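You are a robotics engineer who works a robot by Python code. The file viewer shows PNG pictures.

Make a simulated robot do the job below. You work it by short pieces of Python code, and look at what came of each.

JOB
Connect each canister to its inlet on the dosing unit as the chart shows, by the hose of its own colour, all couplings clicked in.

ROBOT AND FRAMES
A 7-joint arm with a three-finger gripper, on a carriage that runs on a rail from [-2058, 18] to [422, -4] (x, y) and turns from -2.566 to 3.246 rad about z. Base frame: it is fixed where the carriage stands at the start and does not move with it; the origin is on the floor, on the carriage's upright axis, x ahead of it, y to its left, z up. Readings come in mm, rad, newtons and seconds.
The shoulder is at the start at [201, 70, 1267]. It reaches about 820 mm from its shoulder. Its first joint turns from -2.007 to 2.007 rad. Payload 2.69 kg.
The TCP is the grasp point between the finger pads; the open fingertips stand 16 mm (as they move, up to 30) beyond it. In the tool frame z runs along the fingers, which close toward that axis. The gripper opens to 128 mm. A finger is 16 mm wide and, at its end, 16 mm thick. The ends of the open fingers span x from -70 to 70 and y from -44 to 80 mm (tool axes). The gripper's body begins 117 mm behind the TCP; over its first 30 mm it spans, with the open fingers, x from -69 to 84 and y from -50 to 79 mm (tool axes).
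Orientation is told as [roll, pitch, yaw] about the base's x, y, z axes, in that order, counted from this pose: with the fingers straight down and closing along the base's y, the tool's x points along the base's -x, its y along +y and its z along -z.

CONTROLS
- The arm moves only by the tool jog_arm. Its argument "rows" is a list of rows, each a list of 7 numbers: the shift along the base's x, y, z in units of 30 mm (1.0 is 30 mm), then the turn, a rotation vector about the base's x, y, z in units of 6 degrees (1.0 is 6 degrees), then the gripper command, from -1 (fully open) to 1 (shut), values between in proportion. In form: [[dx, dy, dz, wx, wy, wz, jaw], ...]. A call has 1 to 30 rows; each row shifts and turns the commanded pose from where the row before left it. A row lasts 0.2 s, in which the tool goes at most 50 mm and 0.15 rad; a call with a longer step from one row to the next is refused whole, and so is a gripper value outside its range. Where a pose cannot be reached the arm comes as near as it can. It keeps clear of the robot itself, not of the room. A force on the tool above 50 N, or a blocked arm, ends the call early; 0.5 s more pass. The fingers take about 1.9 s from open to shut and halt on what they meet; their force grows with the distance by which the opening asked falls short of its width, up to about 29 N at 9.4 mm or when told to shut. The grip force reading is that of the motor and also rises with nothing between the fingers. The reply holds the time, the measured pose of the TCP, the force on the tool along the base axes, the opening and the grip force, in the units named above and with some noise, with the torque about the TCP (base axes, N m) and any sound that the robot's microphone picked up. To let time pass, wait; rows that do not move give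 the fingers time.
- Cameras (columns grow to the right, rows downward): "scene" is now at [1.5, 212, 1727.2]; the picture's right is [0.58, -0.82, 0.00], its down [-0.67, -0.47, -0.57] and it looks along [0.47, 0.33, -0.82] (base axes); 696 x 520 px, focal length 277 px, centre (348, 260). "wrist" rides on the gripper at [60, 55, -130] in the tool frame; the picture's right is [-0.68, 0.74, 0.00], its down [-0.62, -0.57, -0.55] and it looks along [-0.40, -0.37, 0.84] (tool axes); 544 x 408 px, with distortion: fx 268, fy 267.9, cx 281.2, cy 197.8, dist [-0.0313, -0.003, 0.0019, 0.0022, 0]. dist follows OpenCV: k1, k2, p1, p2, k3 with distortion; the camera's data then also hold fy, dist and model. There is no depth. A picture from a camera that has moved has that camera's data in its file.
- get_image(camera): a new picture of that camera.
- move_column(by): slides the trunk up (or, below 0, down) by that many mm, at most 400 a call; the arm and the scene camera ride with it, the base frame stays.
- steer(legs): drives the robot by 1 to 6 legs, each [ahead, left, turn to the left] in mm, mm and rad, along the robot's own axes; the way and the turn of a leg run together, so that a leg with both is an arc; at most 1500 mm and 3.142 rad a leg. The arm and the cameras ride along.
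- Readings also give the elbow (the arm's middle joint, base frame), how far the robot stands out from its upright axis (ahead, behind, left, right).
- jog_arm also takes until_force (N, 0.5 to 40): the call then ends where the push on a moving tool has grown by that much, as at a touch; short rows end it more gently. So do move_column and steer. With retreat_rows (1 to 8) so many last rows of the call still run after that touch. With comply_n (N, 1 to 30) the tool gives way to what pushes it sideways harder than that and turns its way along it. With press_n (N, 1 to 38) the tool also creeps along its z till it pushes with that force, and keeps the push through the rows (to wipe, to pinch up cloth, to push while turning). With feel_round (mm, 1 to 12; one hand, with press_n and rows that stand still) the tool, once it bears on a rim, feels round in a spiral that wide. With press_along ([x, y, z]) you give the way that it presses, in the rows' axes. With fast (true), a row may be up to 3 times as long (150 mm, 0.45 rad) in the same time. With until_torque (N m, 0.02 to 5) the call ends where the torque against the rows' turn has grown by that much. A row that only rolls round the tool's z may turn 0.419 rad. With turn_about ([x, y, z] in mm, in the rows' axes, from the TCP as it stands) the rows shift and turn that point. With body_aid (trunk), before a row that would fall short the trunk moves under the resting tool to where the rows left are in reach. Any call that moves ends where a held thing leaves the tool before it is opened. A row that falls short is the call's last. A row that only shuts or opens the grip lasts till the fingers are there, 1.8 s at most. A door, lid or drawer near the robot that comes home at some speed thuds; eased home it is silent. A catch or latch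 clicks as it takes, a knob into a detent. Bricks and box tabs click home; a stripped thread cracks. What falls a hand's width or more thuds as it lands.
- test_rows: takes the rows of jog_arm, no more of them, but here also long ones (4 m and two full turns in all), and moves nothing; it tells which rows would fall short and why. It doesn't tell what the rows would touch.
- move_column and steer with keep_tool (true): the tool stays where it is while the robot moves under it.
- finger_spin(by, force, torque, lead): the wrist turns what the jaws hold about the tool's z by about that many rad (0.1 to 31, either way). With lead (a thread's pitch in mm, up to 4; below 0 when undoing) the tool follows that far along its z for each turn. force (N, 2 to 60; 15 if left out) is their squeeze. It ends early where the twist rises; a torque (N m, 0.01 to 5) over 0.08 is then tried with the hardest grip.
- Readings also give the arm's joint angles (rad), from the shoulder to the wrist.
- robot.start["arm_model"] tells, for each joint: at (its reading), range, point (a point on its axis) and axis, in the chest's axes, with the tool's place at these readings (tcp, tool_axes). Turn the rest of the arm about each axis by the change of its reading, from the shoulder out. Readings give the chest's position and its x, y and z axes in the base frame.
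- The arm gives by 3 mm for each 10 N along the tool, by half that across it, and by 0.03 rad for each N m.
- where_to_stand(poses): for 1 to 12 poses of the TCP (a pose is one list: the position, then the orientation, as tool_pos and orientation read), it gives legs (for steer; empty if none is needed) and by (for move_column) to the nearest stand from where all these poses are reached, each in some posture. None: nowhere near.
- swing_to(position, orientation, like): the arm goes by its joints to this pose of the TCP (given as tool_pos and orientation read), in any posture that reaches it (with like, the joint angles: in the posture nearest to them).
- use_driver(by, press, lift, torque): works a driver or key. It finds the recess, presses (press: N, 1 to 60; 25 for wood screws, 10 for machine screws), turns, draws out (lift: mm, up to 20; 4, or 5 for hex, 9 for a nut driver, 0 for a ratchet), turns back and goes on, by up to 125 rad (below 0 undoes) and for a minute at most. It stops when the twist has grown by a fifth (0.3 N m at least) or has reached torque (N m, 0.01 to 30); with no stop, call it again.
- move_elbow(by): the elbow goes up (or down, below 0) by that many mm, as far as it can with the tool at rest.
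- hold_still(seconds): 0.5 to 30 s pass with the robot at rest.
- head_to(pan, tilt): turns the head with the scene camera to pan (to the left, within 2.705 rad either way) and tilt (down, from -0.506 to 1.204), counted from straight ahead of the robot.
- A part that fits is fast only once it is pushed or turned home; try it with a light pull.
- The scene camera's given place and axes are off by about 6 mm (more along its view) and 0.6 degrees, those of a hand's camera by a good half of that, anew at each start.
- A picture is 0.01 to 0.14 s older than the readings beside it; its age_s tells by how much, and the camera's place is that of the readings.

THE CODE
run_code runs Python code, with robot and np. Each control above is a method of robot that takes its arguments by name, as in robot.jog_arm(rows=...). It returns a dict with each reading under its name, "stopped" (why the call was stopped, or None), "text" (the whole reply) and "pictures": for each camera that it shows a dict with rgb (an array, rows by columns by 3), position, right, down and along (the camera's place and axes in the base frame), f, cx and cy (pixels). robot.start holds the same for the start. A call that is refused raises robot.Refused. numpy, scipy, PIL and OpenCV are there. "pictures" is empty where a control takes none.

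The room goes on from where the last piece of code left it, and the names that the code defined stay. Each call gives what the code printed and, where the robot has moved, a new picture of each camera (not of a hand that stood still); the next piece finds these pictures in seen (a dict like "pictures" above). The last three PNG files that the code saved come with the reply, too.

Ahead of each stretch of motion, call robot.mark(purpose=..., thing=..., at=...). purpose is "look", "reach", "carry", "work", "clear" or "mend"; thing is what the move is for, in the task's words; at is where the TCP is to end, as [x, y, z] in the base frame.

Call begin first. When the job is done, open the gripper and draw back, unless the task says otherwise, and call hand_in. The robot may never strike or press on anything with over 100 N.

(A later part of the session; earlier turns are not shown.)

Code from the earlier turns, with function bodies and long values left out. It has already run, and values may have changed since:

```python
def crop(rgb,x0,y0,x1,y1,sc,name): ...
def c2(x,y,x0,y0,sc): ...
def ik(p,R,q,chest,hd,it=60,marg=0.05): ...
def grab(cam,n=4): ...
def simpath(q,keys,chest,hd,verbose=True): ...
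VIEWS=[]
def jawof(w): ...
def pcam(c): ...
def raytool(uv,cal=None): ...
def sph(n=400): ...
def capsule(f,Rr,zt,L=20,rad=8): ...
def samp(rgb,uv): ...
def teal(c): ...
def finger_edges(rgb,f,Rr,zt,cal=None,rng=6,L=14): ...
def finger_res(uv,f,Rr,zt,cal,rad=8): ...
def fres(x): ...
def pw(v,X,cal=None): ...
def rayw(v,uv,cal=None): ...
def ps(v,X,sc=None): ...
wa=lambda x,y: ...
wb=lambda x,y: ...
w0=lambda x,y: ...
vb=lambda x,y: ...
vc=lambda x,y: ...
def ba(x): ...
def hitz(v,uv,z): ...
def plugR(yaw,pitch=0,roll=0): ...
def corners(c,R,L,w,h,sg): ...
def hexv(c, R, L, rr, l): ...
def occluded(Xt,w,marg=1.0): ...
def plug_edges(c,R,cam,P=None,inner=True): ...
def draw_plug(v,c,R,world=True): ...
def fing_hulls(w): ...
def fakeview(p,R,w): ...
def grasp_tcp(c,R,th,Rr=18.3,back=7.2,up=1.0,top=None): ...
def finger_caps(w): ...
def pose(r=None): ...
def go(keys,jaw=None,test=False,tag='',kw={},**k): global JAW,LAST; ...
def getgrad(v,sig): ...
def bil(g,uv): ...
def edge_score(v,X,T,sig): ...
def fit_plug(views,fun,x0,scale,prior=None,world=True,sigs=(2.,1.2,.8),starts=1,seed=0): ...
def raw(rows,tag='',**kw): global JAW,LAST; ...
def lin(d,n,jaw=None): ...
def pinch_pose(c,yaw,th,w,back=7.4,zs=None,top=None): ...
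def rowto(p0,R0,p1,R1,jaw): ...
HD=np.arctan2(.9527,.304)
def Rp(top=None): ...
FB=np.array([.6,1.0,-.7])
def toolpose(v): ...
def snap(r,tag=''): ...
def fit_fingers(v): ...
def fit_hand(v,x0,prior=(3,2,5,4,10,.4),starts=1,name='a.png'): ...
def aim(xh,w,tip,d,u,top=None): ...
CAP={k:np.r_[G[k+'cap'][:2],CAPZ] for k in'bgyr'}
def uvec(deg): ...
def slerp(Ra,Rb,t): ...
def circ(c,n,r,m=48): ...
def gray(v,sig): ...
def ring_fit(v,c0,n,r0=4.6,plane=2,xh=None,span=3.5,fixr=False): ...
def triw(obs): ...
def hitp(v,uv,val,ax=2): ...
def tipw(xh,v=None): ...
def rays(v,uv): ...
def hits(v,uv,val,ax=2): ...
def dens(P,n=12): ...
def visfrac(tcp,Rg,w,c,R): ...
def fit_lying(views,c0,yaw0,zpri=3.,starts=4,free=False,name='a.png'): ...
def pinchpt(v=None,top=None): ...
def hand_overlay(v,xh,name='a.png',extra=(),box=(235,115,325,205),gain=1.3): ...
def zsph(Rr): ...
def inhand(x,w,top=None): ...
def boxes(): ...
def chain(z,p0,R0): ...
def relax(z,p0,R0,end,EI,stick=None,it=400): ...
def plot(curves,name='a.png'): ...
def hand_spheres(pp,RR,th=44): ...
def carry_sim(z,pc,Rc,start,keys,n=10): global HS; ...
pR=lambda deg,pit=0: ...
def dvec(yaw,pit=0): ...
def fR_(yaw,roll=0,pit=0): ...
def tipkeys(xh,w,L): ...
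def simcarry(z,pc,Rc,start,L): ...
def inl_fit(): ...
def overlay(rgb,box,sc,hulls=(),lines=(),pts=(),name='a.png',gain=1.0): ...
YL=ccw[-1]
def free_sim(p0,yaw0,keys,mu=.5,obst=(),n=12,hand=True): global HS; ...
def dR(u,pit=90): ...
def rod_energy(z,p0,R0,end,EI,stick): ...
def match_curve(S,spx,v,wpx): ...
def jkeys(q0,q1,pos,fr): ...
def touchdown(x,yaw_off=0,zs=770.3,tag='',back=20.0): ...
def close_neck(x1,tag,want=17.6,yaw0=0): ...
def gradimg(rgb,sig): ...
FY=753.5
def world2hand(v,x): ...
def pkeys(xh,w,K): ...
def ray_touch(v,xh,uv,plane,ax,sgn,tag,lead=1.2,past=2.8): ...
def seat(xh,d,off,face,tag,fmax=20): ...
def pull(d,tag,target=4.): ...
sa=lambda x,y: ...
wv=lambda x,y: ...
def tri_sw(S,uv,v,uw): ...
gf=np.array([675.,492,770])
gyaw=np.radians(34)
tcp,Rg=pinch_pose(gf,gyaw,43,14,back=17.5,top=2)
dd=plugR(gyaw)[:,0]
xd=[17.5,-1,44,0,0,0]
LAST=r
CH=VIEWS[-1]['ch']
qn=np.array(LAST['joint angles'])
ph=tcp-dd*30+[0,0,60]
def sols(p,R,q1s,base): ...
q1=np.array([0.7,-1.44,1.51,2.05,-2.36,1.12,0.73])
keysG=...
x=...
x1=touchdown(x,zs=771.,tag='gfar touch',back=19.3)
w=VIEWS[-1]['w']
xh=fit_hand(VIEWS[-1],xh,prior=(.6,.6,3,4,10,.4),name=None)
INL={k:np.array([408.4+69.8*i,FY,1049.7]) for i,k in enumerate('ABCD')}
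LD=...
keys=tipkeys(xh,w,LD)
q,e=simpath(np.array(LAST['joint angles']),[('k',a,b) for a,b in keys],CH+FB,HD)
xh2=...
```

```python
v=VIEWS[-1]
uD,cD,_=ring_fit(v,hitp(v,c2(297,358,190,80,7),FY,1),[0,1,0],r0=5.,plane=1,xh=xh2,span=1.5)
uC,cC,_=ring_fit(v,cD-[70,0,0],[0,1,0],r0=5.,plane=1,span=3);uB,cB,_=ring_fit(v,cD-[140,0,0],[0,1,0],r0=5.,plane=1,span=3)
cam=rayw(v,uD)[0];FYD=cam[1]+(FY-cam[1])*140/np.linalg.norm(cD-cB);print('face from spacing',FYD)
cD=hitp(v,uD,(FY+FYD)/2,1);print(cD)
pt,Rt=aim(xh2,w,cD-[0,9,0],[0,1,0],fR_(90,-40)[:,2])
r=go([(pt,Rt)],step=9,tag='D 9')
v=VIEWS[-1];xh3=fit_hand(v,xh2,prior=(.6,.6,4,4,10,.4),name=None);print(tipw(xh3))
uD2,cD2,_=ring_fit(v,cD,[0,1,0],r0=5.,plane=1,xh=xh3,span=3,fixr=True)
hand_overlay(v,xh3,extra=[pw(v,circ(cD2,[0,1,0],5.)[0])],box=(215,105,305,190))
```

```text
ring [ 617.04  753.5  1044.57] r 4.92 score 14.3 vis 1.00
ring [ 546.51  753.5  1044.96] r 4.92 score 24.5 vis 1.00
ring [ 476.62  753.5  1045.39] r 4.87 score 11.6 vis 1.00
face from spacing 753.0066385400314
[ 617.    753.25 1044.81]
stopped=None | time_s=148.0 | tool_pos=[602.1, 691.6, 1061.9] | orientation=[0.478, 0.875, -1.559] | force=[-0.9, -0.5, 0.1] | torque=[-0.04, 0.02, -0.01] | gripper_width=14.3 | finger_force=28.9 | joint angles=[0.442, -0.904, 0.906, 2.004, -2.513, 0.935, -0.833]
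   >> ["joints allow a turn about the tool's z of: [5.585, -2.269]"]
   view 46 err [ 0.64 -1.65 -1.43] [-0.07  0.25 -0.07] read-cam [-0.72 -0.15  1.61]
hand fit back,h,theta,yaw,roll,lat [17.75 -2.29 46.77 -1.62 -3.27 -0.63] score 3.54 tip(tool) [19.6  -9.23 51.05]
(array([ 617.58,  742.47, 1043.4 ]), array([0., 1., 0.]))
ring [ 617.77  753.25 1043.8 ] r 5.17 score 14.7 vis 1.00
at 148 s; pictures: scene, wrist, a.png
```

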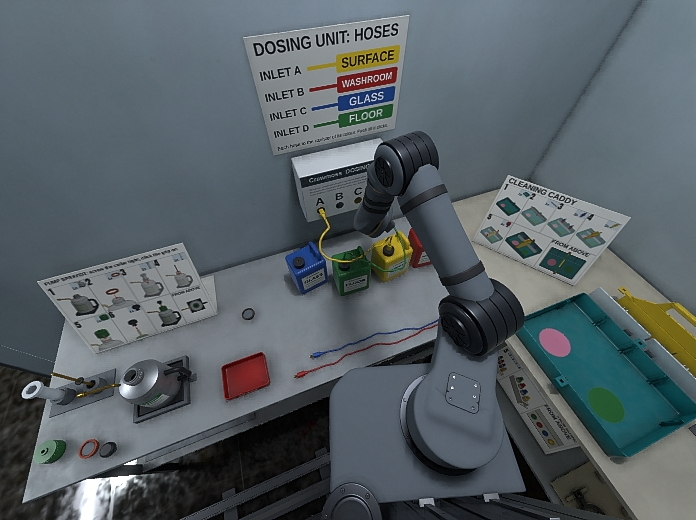

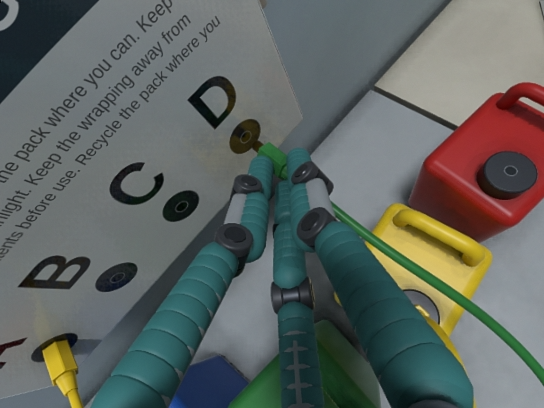

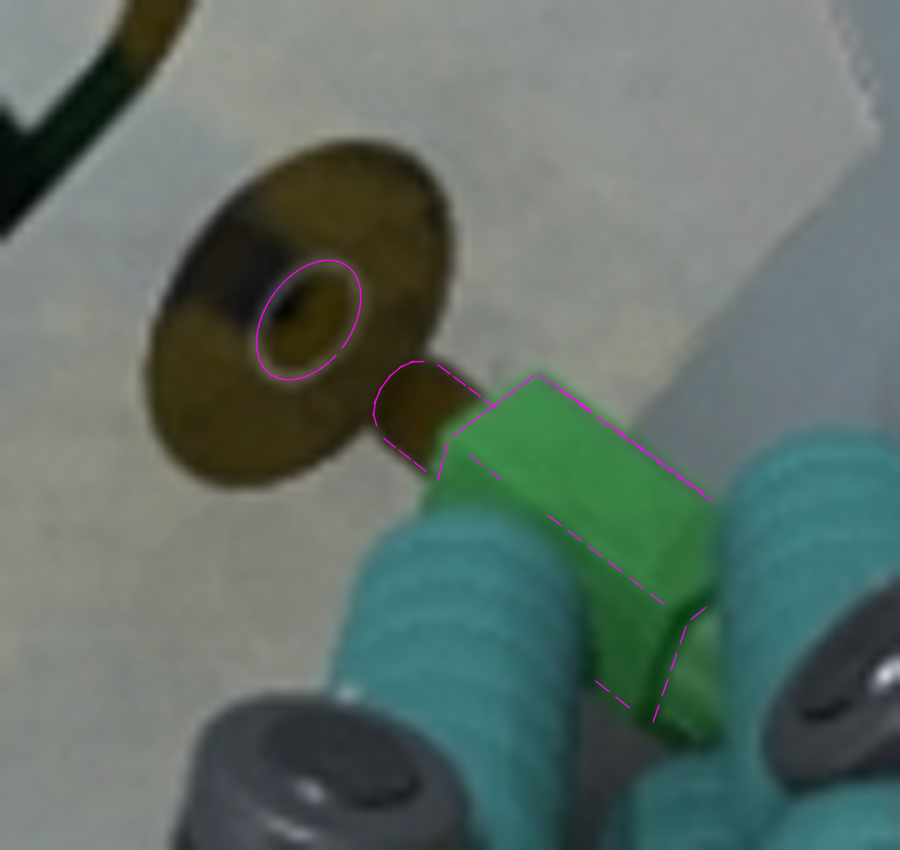

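```python
def insert(xh,uv,plane,ax,sgn,tag,lead=1.5,past=3.):
    d=np.zeros(3);d[ax]=sgn;v0=VIEWS[-1]
    r=ray_touch(v0,xh,uv,plane,ax,sgn,tag+' touch',lead=lead,past=past)
    v=VIEWS[-1];t1=tipw(xh)[0]
    if r['stopped']:
        g0=hitp(v0,uv,t1[ax],ax);u3,c3,_=ring_fit(v,g0,np.abs(d),r0=5.,plane=ax,xh=xh,span=2,fixr=True);off=c3-t1;print('offset',off)
        u=pw(v,t1)[0].astype(int);overlay(v['rgb'],(u[0]-22,u[1]-22,u[0]+22,u[1]+22),14,[],[pw(v,circ(c3,np.abs(d),5.)[0]),pw(v,circ(t1,np.abs(d),3.35)[0])],name='b.png',gain=2.5)
        if np.linalg.norm(off)>2.5: print('too far off');return False,c3
    else:
        print('no touch');return False,None
    ok=seat(xh,d,off*.85,c3,tag);print('snap',ok)
    if ok: pull(d,tag);print(tipw(xh))
    return ok,c3
robot.mark(purpose='work',thing='green hose coupling into inlet D',at=[603,714,1063])
ok,c3=insert(xh3,uD2,753.25,1,1,'D')
hand_overlay(VIEWS[-1],xh3,box=(215,105,305,190),gain=1.6)
```

```text
tip [ 617.58  742.47 1043.4 ] -> [ 617.46  751.75 1045.56] -> [ 618.38  756.25 1040.29]
stopped=stopped in row 9: the force on the tool changed by as much as was asked; the commanded pose now lies on the row's line, as far along as the tool got | time_s=150.2 | tool_pos=[603.0, 700.2, 1062.5] | orientation=[0.479, 0.874, -1.559] | force=[-0.2, -2.8, -0.3] | torque=[-0.03, 0.05, 0.01] | gripper_width=14.3 | finger_force=28.5 | joint angles=[0.424, -0.878, 0.909, 1.97, -2.492, 0.909, -0.857]
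   >> ["joints allow a turn about the tool's z of: [5.585, -2.269]", "stopped in row 9: the force on the tool changed by as much as was asked; the commanded pose now lies on the row's line, as far along as the tool got"]
   view 47 pose [ 601.86  701.08 1062.18]
tip now [ 616.55  751.81 1045.27]
ring [ 615.85  751.81 1047.66] r 4.91 score 16.6 vis 0.69
offset [-0.71  0.    2.4 ]
stopped=stopped in row 10: the force on the tool changed by as much as was asked; the commanded pose now lies on the row's line, as far along as the tool got | time_s=152.8 | tool_pos=[602.5, 707.1, 1065.2] | orientation=[0.482, 0.875, -1.567] | force=[0.2, -2.5, -0.1] | torque=[-0.05, -0.02, -0.06] | gripper_width=14.3 | finger_force=28.6 | joint angles=[0.403, -0.855, 0.915, 1.944, -2.464, 0.902, -0.878]
   >> ["joints allow a turn about the tool's z of: [5.585, -2.269]", "stopped in row 10: the force on the tool changed by as much as was asked; the commanded pose now lies on the row's line, as far along as the tool got"]
   view 48 pose [ 603.17  706.72 1063.15]
depth 5.5
stopped=None | time_s=155.4 | tool_pos=[602.8, 713.4, 1064.5] | orientation=[0.481, 0.859, -1.576] | force=[0.1, -21.0, -0.6] | torque=[-0.45, -0.02, -0.34] | gripper_width=14.3 | finger_force=29.0 | joint angles=[0.368, -0.808, 0.922, 1.902, -2.414, 0.859, -0.925]
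   >> ["joints allow a turn about the tool's z of: [5.585, -2.094]", 'heard: snap']
   view 49 pose [ 602.45  713.34 1061.06]
depth 11.7
snap True
stopped=None | time_s=156.3 | tool_pos=[602.7, 713.3, 1064.5] | orientation=[0.483, 0.87, -1.563] | force=[1.5, -7.8, -2.5] | torque=[-0.22, -0.01, -0.09] | gripper_width=14.3 | finger_force=29.0 | joint angles=[0.389, -0.833, 0.918, 1.92, -2.449, 0.878, -0.899]
   >> ['mean force: [0.45, -7.92, -0.86]', "joints allow a turn about the tool's z of: [5.585, -2.269]"]
   view 50 pose [ 601.63  713.79 1062.59]
stopped=None | time_s=157.2 | tool_pos=[602.6, 713.1, 1064.3] | orientation=[0.484, 0.879, -1.56] | force=[2.0, -1.9, 0.7] | torque=[0.01, -0.04, -0.08] | gripper_width=14.3 | finger_force=28.9 | joint angles=[0.4, -0.846, 0.922, 1.925, -2.466, 0.892, -0.887]
   >> ['mean force: [1.18, -1.4, 0.71]', "joints allow a turn about the tool's z of: [5.585, -2.269]"]
   view 51 pose [ 602.24  713.12 1062.71]
stopped=None | time_s=158.1 | tool_pos=[602.3, 711.8, 1064.3] | orientation=[0.484, 0.883, -1.556] | force=[2.4, 2.8, 0.6] | torque=[0.09, -0.07, 0.0] | gripper_width=14.3 | finger_force=28.7 | joint angles=[0.407, -0.855, 0.922, 1.93, -2.478, 0.901, -0.878]
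   >> ['mean force: [2.65, 2.73, 1.57]', "joints allow a turn about the tool's z of: [5.585, -2.269]"]
   view 52 pose [ 602.46  714.77 1064.04]
(array([ 617.36,  765.64, 1047.75]), array([0.  , 1.  , 0.01]))
at 158 s; pictures: scene, wrist, b.png, a.png
```

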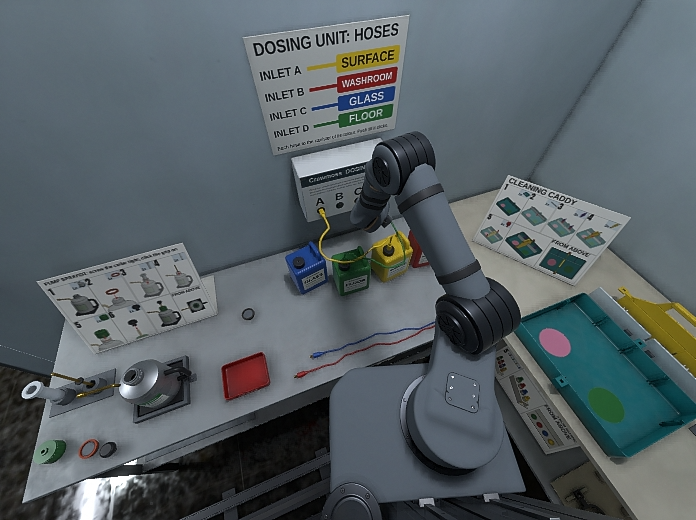

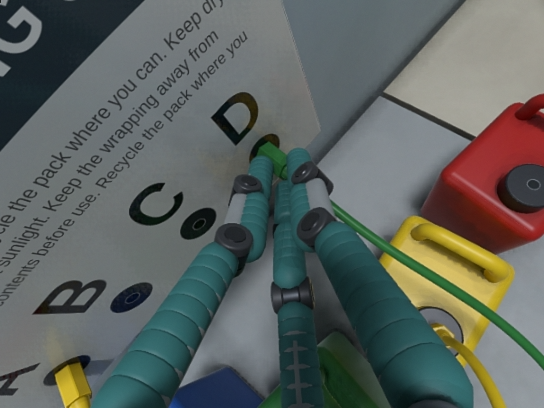

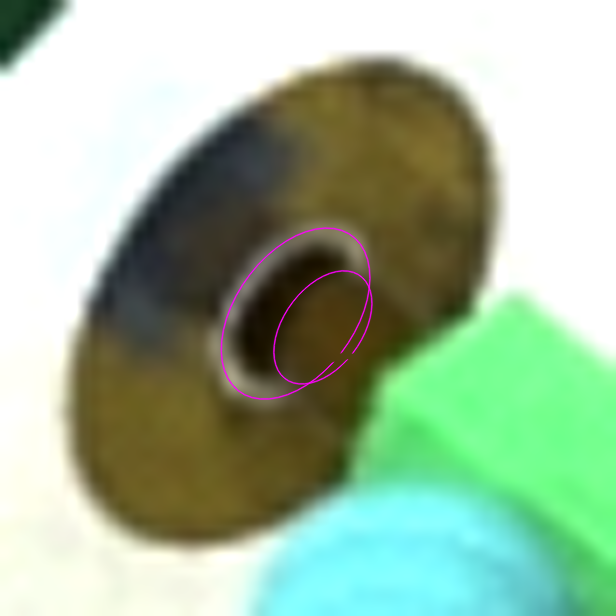

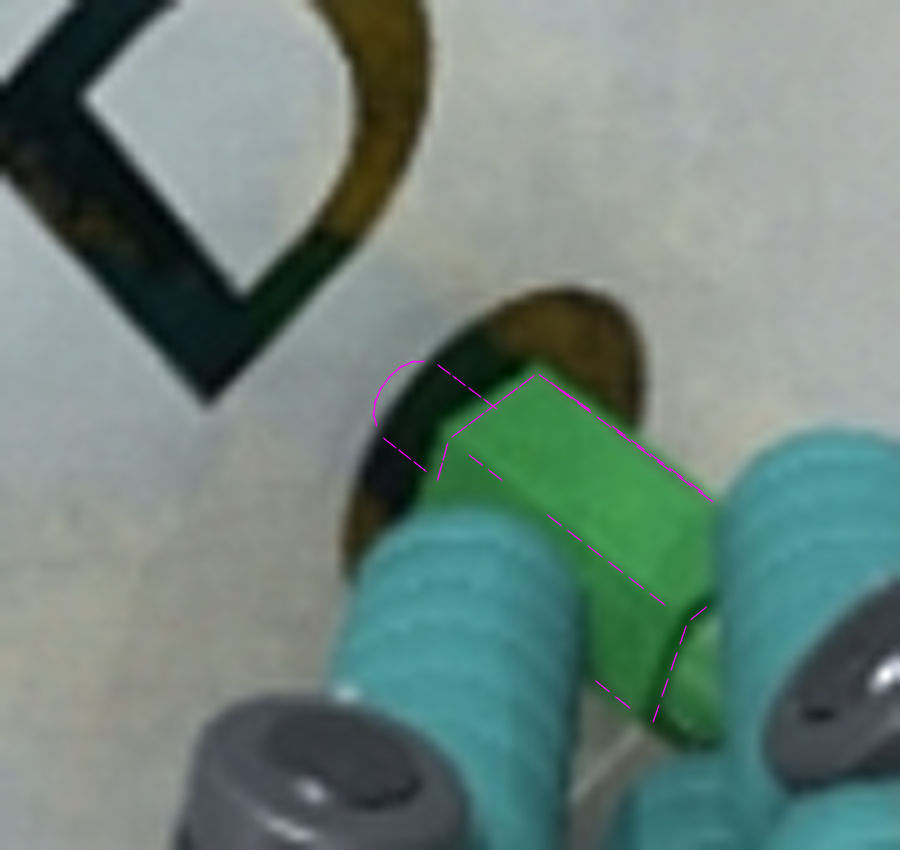

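```python
def pull(d,tag,target=4.):
    d=np.array(d,float)
    for i in range(3):
        f=np.array(LAST.get('mean force',LAST['force']))@d
        if f>2.5:break
        raw(lin(-d*min(13,(target-f)*(.54 if i==0 else .38)),3)+lin([0,0,0],2),tag+' pull')
bn=np.array([245.4,372.3,770.]);byaw=np.radians(175.2);CAP['b']=np.array([282.,654.3,936.5])
cur=[]
KS={'a':[((205,380,840),dR(176,10)),((200,450,960),dR(185,55)),((260,600,990),dR(200,88)),((282,654,975),dR(200)),((282,654,927),dR(200))],
 'b':[((190,370,840),dR(176,10)),((110,400,960),dR(185,50)),((190,560,1000),dR(200,88)),((282,654,975),dR(200)),((282,654,927),dR(200))]}
for (name,K),col in zip(KS.items(),[(0,150,0),(0,0,255),(255,0,0)]):
    for mu in(.17,.3):
        print(name,mu,end='');o,zg=free_sim(bn,byaw,K,mu=mu,n=20);cur+=[(o[-1],col,2 if mu<.2 else 1)]
plot(cur+[(YL,(230,180,0),2)])
p,R=pose();qn=np.array(LAST['joint angles']);q0,_=ik(p-R[:,2]*75,R,qn,CH+FB,HD);print(q0)
for top in(1,2):
    tcp,Rg=pinch_pose(bn,byaw,43,14,back=17.5,top=top)
    for qq in sols(tcp+[15,0,60],Rg,(-.8,0),q0):print(top,qq,np.abs(qq-q0).sum().round(1))
```

```text
a 0.17  free plug [633. 392. 764.] yaw -37 pitch 9 wrist [442. 534. 974.]
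a 0.3  free plug [623. 392. 764.] yaw -38 pitch 6 wrist [434. 537. 974.]
b 0.17  free plug [592. 357. 764.] yaw -56 pitch 8 wrist [459. 554. 974.]
b 0.3  free plug [577. 362. 763.] yaw -62 pitch 9 wrist [466. 572. 973.]
[ 0.4  -0.97  0.72  2.18 -2.39  0.96 -0.87]
1 [-0.8   1.24  1.52  2.08  1.2   0.73 -2.39] 9.7
1 [-0.8   1.24  1.52  2.08 -1.56 -0.73  1.12] 8.8
1 [ 0.   -0.13  1.63  2.27  1.77  1.17 -2.84] 8.6
1 [ 0.   -0.13  1.63  2.27 -0.73 -1.17  0.94] 7.8
2 [-0.8   1.24  1.52  2.08  1.2   0.73 -0.3 ] 8.7
2 [ 0.   -0.13  1.63  2.27  1.77  1.17 -0.75] 6.7
at 158 s; pictures: a.png
```

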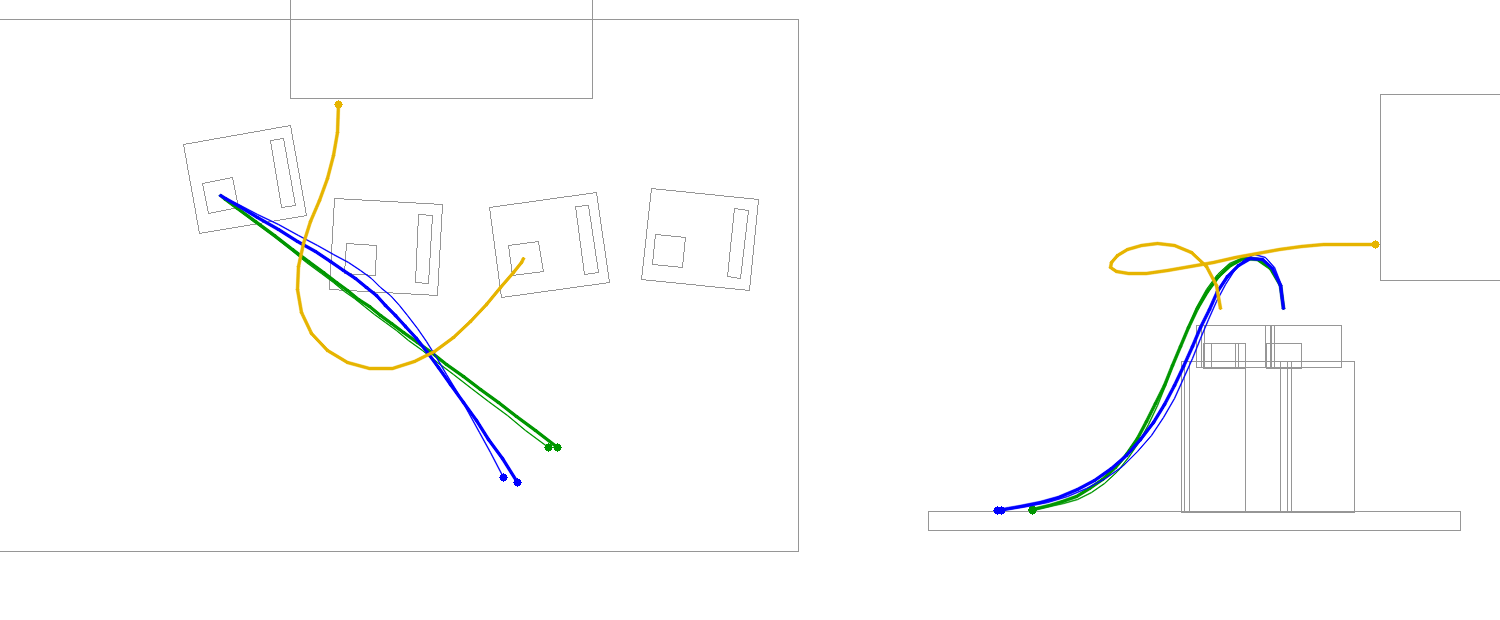

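```python
cur=[]
KS={'c':(bn,byaw,[((170,360,840),dR(176,8)),((-20,340,930),dR(180,30)),((120,450,1000),dR(195,80)),((282,654,975),dR(200)),((282,654,927),dR(200))]),
 'd':(bn,byaw,[((170,350,860),dR(176,8)),((90,330,1080),dR(180,45)),((200,450,1060),dR(190,85)),((282,654,975),dR(200)),((282,654,927),dR(200))]),
 'e':([826,323,770],0,[((840,335,860),dR(0,10)),((690,370,1090),dR(-30,60)),((430,400,1100),dR(-80,88)),((300,520,1050),dR(-120)),((282,654,975),dR(-140)),((282,654,927),dR(-140))])}
for (name,(c0,y0,K)),col in zip(KS.items(),[(0,150,0),(0,0,255),(255,0,0)]):
    for mu in(.17,.3):
        print(name,mu,end='');o,zg=free_sim(c0,y0,K,mu=mu,n=22);cur+=[(o[-1],col,2 if mu<.2 else 1)]
plot(cur+[(YL,(230,180,0),2)])
```

```text
c 0.17  free plug [542. 329. 764.] yaw -71 pitch 7 wrist [465. 555. 974.]
c 0.3  free plug [536. 338. 764.] yaw -76 pitch 10 wrist [479. 569. 974.]
d 0.17  free plug [552. 309. 764.] yaw -52 pitch 9 wrist [405. 497. 974.]
d 0.3  free plug [536. 333. 764.] yaw -74 pitch 8 wrist [470. 561. 974.]
e 0.17  free plug [279. 373. 765.] yaw -45 pitch 2 wrist [112. 542. 975.]
e 0.3  free plug [298. 358. 765.] yaw -45 pitch 3 wrist [129. 526. 975.]
at 158 s; pictures: a.png
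```

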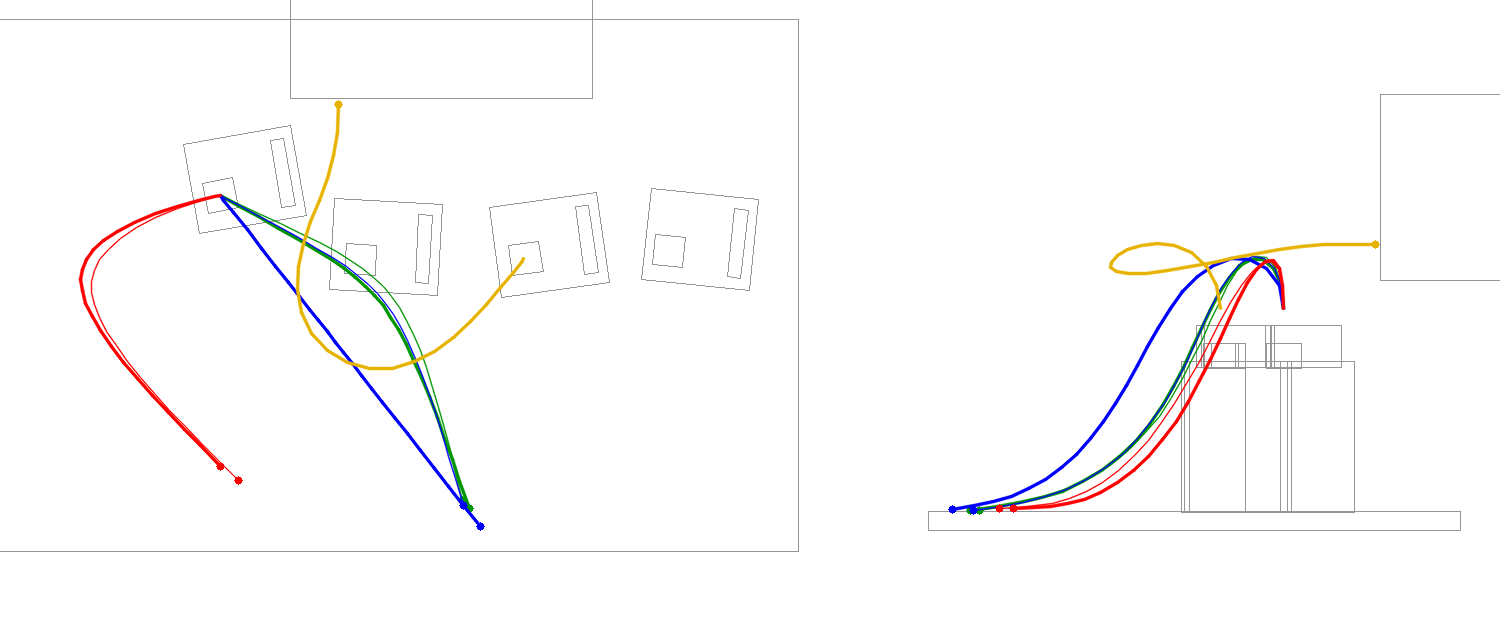

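```python
cur=[]
KS={'f':(bn,byaw,[((170,370,840),dR(176,8)),((20,430,950),dR(180,28)),((90,610,1000),dR(190,42)),((282,654,975),dR(212)),((282,654,927),dR(212))]),
 'g':(bn,byaw,[((170,375,850),dR(176,8)),((40,500,1000),dR(180,30)),((110,620,1040),dR(190,45)),((282,654,975),dR(212)),((282,654,927),dR(212))]),
 'h':(bn,byaw,[((160,380,840),dR(176,8)),((-40,470,980),dR(175,20)),((40,620,1030),dR(185,38)),((282,654,975),dR(212)),((282,654,927),dR(212))])}
for (name,(c0,y0,K)),col in zip(KS.items(),[(0,150,0),(0,0,255),(255,0,0)]):
    for mu in(.17,.3):
        print(name,mu,end='');o,zg=free_sim(c0,y0,K,mu=mu,n=22);cur+=[(o[-1],col,2 if mu<.2 else 1)]+([(o[3],col,1)] if mu<.2 else [])
plot(cur+[(YL,(230,180,0),2)])
```

```text
f 0.17  free plug [543. 330. 764.] yaw -71 pitch 7 wrist [465. 555. 974.]
f 0.3  free plug [533. 342. 763.] yaw -77 pitch 8 wrist [478. 574. 973.]
g 0.17  free plug [561. 338. 764.] yaw -66 pitch 8 wrist [463. 555. 974.]
g 0.3  free plug [532. 342. 763.] yaw -77 pitch 8 wrist [478. 574. 973.]
h 0.17  free plug [434. 411. 766.] yaw -73 pitch -2 wrist [365. 639. 976.]
h 0.3  free plug [444. 408. 767.] yaw -70 pitch -2 wrist [364. 632. 977.]
at 158 s; pictures: a.png
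```

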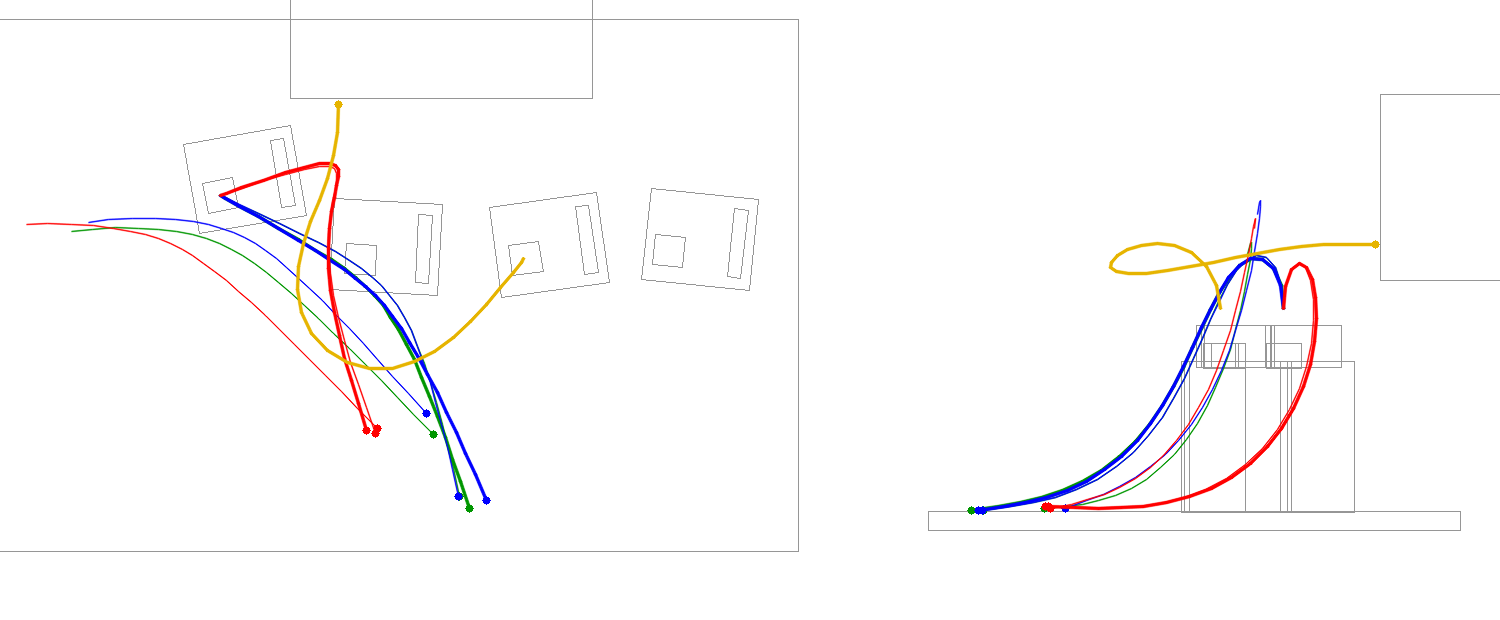

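```python
cur=[]
KS={'i':(bn,byaw,[((170,380,840),dR(170,8)),((40,460,950),dR(130,30)),((170,560,1000),dR(110,55)),((260,625,990),dR(150,86)),((282,654,970),dR(205)),((282,654,927),dR(205))]),
 'j':(bn,byaw,[((170,380,840),dR(170,8)),((110,470,980),dR(125,35)),((210,580,1010),dR(110,58)),((270,635,990),dR(150,86)),((282,654,970),dR(205)),((282,654,927),dR(205))]),
 'k':(bn,byaw,[((150,400,840),dR(165,8)),((-20,520,960),dR(130,22)),((150,600,1000),dR(105,48)),((260,635,990),dR(150,86)),((282,654,970),dR(205)),((282,654,927),dR(205))])}
for (name,(c0,y0,K)),col in zip(KS.items(),[(0,150,0),(0,0,255),(255,0,0)]):
    for mu in(.17,.3):
        print(name,mu,end='');o,zg=free_sim(c0,y0,K,mu=mu,n=22);cur+=[(o[-1],col,2 if mu<.2 else 1)]+([(o[3],col,1)] if mu<.2 else [])
plot(cur+[(YL,(230,180,0),2)])
```

```text
i 0.17  free plug [538. 299. 764.] yaw -54 pitch 9 wrist [399. 492. 974.]
i 0.3  free plug [545. 315. 764.] yaw -52 pitch 6 wrist [399. 503. 974.]
j 0.17  free plug [557. 313. 764.] yaw -51 pitch 9 wrist [408. 498. 974.]
j 0.3  free plug [564. 330. 764.] yaw -49 pitch 6 wrist [408. 510. 974.]
k 0.17  free plug [513. 282. 764.] yaw -58 pitch 9 wrist [387. 484. 974.]
k 0.3  free plug [498. 319. 764.] yaw -31 pitch 7 wrist [293. 440. 974.]
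at 158 s; pictures: a.png
```

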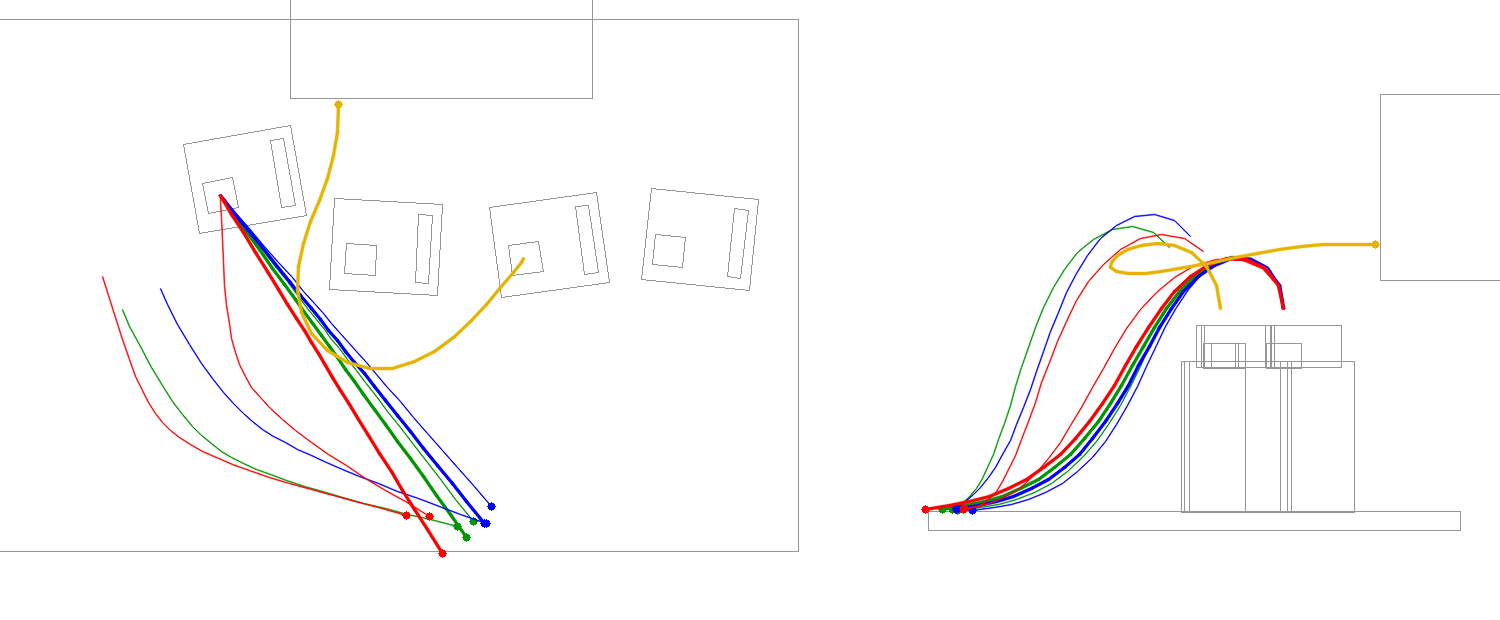

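```python
cur=[]
KS={'m':(bn,byaw,[((195,385,850),dR(172,8)),((200,460,1050),dR(155,40)),((255,570,1130),dR(135,62)),((270,620,1010),dR(135,72)),((282,654,970),dR(205)),((282,654,927),dR(205))]),
 'n':(bn,byaw,[((195,385,850),dR(172,8)),((170,480,1080),dR(165,40)),((220,600,1170),dR(150,55)),((250,580,1010),dR(120,62)),((282,654,970),dR(205)),((282,654,927),dR(205))]),
 'o':([826,323,770],0,[((840,340,860),dR(5,10)),((720,440,1080),dR(45,45)),((480,490,1150),dR(120,60)),((310,580,1080),dR(175,75)),((282,654,970),dR(205)),((282,654,927),dR(205))])}
for (name,(c0,y0,K)),col in zip(KS.items(),[(0,150,0),(0,0,255),(255,0,0)]):
    for mu in(.17,.3):
        print(name,mu,end='');o,zg=free_sim(c0,y0,K,mu=mu,n=22);cur+=[(o[-1],col,2 if mu<.2 else 1)]+([(o[3],col,1)] if mu<.2 else [])
plot(cur+[(YL,(230,180,0),2)])
```

```text
m 0.17  free plug [585. 337. 764.] yaw -46 pitch 9 wrist [420. 509. 974.]
m 0.3  free plug [559. 363. 764.] yaw -21 pitch 7 wrist [337. 448. 974.]
n 0.17  free plug [644. 406. 764.] yaw -34 pitch 9 wrist [447. 541. 974.]
n 0.3  free plug [493. 432. 764.] yaw -0 pitch 3 wrist [255. 433. 974.]
o 0.17  free plug [437. 298. 764.] yaw -96 pitch 6 wrist [462. 534. 974.]
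o 0.3  free plug [396. 310. 764.] yaw -108 pitch 5 wrist [469. 537. 974.]
at 158 s; pictures: a.png
```

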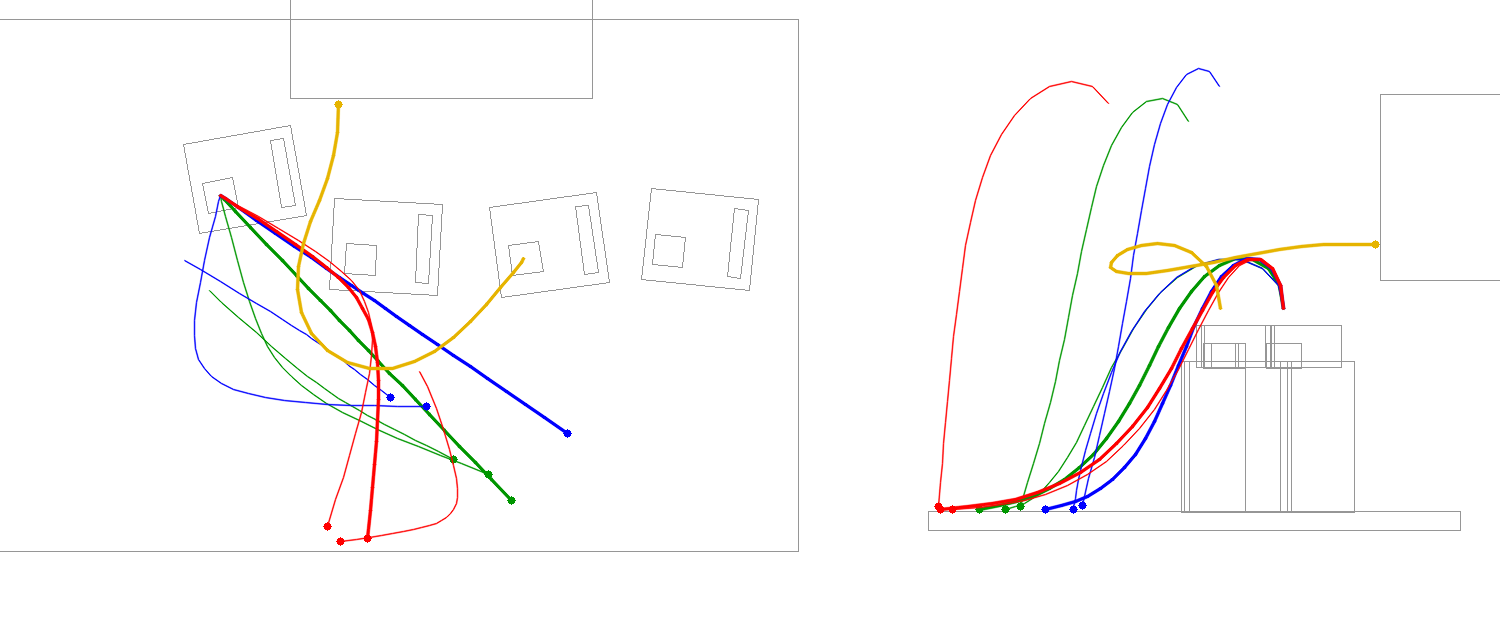

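```python
cur=[]
KS={'p':(bn,byaw,[((205,400,880),dR(175,10)),((230,580,1140),dR(170,45)),((170,370,1080),dR(160,50)),((230,520,985),dR(170,80)),((282,654,970),dR(205)),((282,654,927),dR(205))]),
 'q':(bn,byaw,[((205,400,880),dR(175,10)),((200,590,1150),dR(170,45)),((190,400,1120),dR(150,50)),((200,440,990),dR(140,60)),((282,654,970),dR(205)),((282,654,927),dR(205))]),
 'r':(bn,byaw,[((205,400,880),dR(175,10)),((170,600,1100),dR(170,40)),((90,380,1030),dR(165,35)),((200,500,985),dR(160,70)),((282,654,970),dR(205)),((282,654,927),dR(205))])}
for (name,(c0,y0,K)),col in zip(KS.items(),[(0,150,0),(0,0,255),(255,0,0)]):
    for mu in(.17,.3):
        print(name,mu,end='');o,zg=free_sim(c0,y0,K,mu=mu,n=22);cur+=[(o[-1],col,2 if mu<.2 else 1)]+([(o[3],col,1)] if mu<.2 else [])
plot(cur+[(YL,(230,180,0),2)])
```

```text
p 0.17  free plug [654. 423. 764.] yaw -31 pitch 9 wrist [450. 546. 974.]
p 0.3  free plug [597. 423. 764.] yaw -7 pitch 6 wrist [361. 453. 974.]
q 0.17  free plug [670. 455. 764.] yaw -21 pitch 9 wrist [448. 541. 974.]
q 0.3  free plug [559. 444. 764.] yaw 2 pitch 4 wrist [322. 436. 974.]
r 0.17  free plug [651. 418. 764.] yaw -33 pitch 9 wrist [451. 546. 974.]
r 0.3  free plug [613. 415. 764.] yaw -13 pitch 7 wrist [381. 468. 974.]
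at 158 s; pictures: a.png
```

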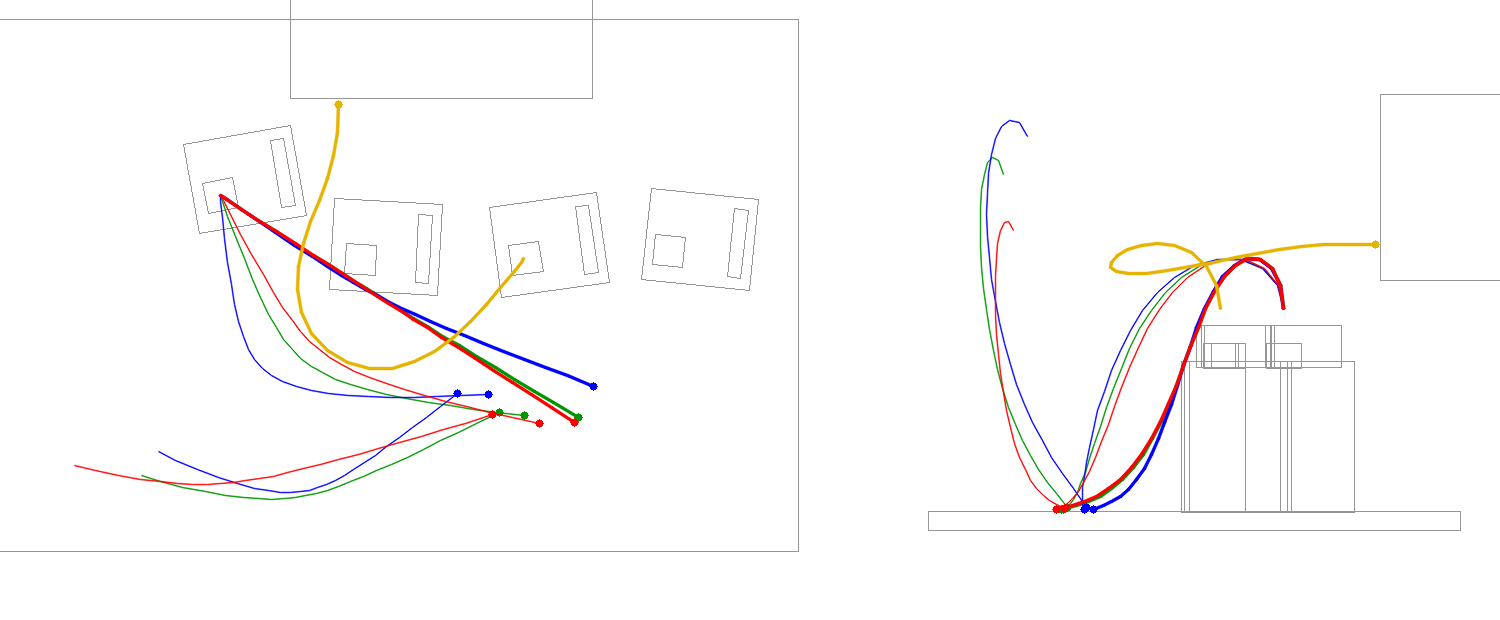

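```python
KB=[((195,385,850),dR(172,8)),((175,480,1070),dR(165,38)),((220,595,1160),dR(150,52)),((250,580,1015),dR(125,60)),(CAP['b']+[0,0,40],dR(203))]
p,R=pose();qn=np.array(LAST['joint angles']);q0,_=ik(p-R[:,2]*75,R,qn,CH+FB,HD)
PLAN={}
for top,q7 in((1,-2.39),(2,-.3)):
    tcp,Rg=pinch_pose(bn,byaw,43,14,back=17.5,top=top);q1,_=ik(tcp+[15,0,60],Rg,[-.6,.9,1.5,2.1,1.3,.8,q7],CH+FB,HD)
    keysB=[(p-R[:,2]*75,R)]+jkeys(q0,q1,[(500,540,1150),(380,410,1130),(300,365,1000)],(.25,.5,.75))+[(tcp+[15,-5,70],Rg),(tcp+[12,0,25],Rg)]
    print('top',top);q,e=simpath(qn,[('k',a,b) for a,b in keysB],CH+FB,HD);PLAN[top]=(keysB,q1)
    simpath(q,[('c',*aim(xd,14,t,R_[:,0],R_[:,2],top=top)) for t,R_ in KB],CH+FB,HD)
```

```text
top 1
  k          [ 0.4  -0.97  0.72  2.18 -2.39  0.96 -0.87] err 0.000 rot 0 trav 0.7
  k          [-0.26 -0.33  0.68  1.66 -1.11  1.6  -2.14] err 0.000 rot 57 trav 5.3
  k          [-0.28 -0.15  0.82  1.58 -0.58  1.97 -2.14] err 0.000 rot 55 trav 1.9
  k          [-0.27  0.17  1.09  2.08  0.43  1.13 -2.01] err 0.000 rot 51 trav 3.3
  k          [-0.55  0.92  1.54  2.23  1.49  0.77 -2.69] err 0.000 rot 47 trav 3.8
  k          [-0.54  0.87  1.69  2.05  1.47  0.79 -2.64] err 0.000 rot 0 trav 0.5
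  c          [-0.86  0.99  1.38  2.38  1.83  0.85 -2.77] err 0.000 rot 10 trav 1.6
  c          [-0.81  0.13  0.28  2.17  0.01  0.71  0.29] err 0.000 rot 31 trav 9.3
  c          [-0.73  0.07  0.61  1.15 -0.61  1.75  0.34] err 0.000 rot 20 trav 3.4
  c          [-0.79  0.19  0.87  1.3  -0.49  1.42  0.88] err 0.000 rot 26 trav 1.6
  c          [-0.82 -0.08  1.13  1.27 -1.23  1.31  0.38] err 0.000 rot 83 trav 2.8
top 2
  k          [ 0.4  -0.97  0.72  2.18 -2.39  0.96 -0.87] err 0.000 rot 0 trav 0.7
  k          [-0.21 -0.4   0.69  1.64 -1.11  1.62 -1.62] err 0.000 rot 70 trav 4.5
  k          [-0.25 -0.19  0.82  1.58 -0.57  1.98 -1.08] err 0.000 rot 71 trav 2.6
  k          [-0.27  0.17  1.09  2.08  0.43  1.13 -0.44] err 0.000 rot 71 trav 3.7
  k          [-0.48  0.79  1.56  2.26  1.56  0.81 -0.67] err 0.000 rot 70 trav 3.3
  k          [-0.47  0.75  1.7   2.07  1.53  0.82 -0.61] err 0.000 rot 0 trav 0.5
  c          [-0.77  0.84  1.4   2.42  1.89  0.91 -0.75] err 0.000 rot 10 trav 1.6
  c          [-0.81  0.13  0.28  2.17  0.01  0.71  2.38] err 0.000 rot 31 trav 9.6
  c          [-0.73  0.07  0.61  1.15 -0.61  1.76  2.44] err 0.000 rot 20 trav 3.4
  c          [-0.89  0.32  0.89  1.27 -0.5   1.44  2.94] err 0.000 rot 26 trav 1.8
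  c          [-0.9   0.02  1.13  1.27 -1.24  1.3   2.46] err 0.000 rot 83 trav 2.7
at 158 s; pictures: none, as the robot has not moved
```

```python
def release(thing,tag,d):
    p,R=pose();zt=R[:,2];d=np.array(d,float)
    robot.mark(purpose='clear',thing=thing,at=[float(a) for a in p-zt*75])
    return raw([[0]*6+[jawof(21)],[*(-zt*6/30-d*.03),0,0,0,jawof(21)],[*(-zt*14/30),0,0,0,jawof(27)]],tag+' open')
release('green hose coupling on inlet D','D',[0,1,0]);TOP=1
keysB,q1=PLAN[1];tcp,Rg=pinch_pose(bn,byaw,43,14,back=17.5)
robot.mark(purpose='reach',thing='blue hose, left plug',at=[float(a) for a in tcp])
r=go(keysB[:3],step=26,rstep=.12,corner=50,tag='b way')
if r:
    S13=grab('scene',1);crop(S13['rgb'],280,185,460,340,6,'b.png')
    r=go(keysB[3:],step=26,rstep=.12,corner=50,tag='bnear hover')
    if r: x=fit_lying([VIEWS[-1]],bn,byaw,zpri=.1)
```

```text
stopped=None | time_s=159.6 | tool_pos=[593.1, 696.4, 1074.4] | orientation=[0.48, 0.873, -1.558] | force=[-0.2, -0.4, -1.1] | torque=[-0.01, 0.0, 0.02] | gripper_width=27.3 | finger_force=0.1 | joint angles=[0.408, -0.888, 0.866, 2.005, -2.456, 0.911, -0.873]
   >> ["joints allow a turn about the tool's z of: [5.585, -2.269]"]
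   view 53 pose [ 592.42  698.91 1073.4 ]
stopped=None | time_s=164.1 | tool_pos=[377.1, 406.3, 1134.4] | orientation=[0.888, 0.022, -3.124] | force=[0.6, 0.8, -0.2] | torque=[-0.02, 0.0, 0.0] | gripper_width=27.3 | finger_force=0.1 | joint angles=[-0.283, -0.155, 0.819, 1.592, -0.578, 1.979, -2.129]
   >> ["joints allow a turn about the tool's z of: [5.934, -0.873]"]
   view 54 err [-1.91 -3.82  4.08] [-0.59 -0.44  0.06] read-cam [-0.99  0.12  0.32]
stopped=None | time_s=168.0 | tool_pos=[286.8, 370.1, 815.1] | orientation=[0.817, -0.003, 1.486] | force=[1.3, 0.1, 0.4] | torque=[-0.02, 0.04, -0.02] | gripper_width=27.3 | finger_force=0.0 | joint angles=[-0.531, 0.848, 1.696, 2.032, 1.47, 0.792, -2.635]
   >> ["joints allow a turn about the tool's z of: [5.76, -1.222]"]
   view 55 err [ 1.94  2.01 -1.5 ] [ 0.15 -0.14 -0.03] read-cam [-1.06 -1.81  0.67]
plug [244.97 373.05 770.  ] yaw 174.7 roll 4.9 pitch 0.5 score 4.21
at 168 s; pictures: scene, wrist, b.png, a.png
```

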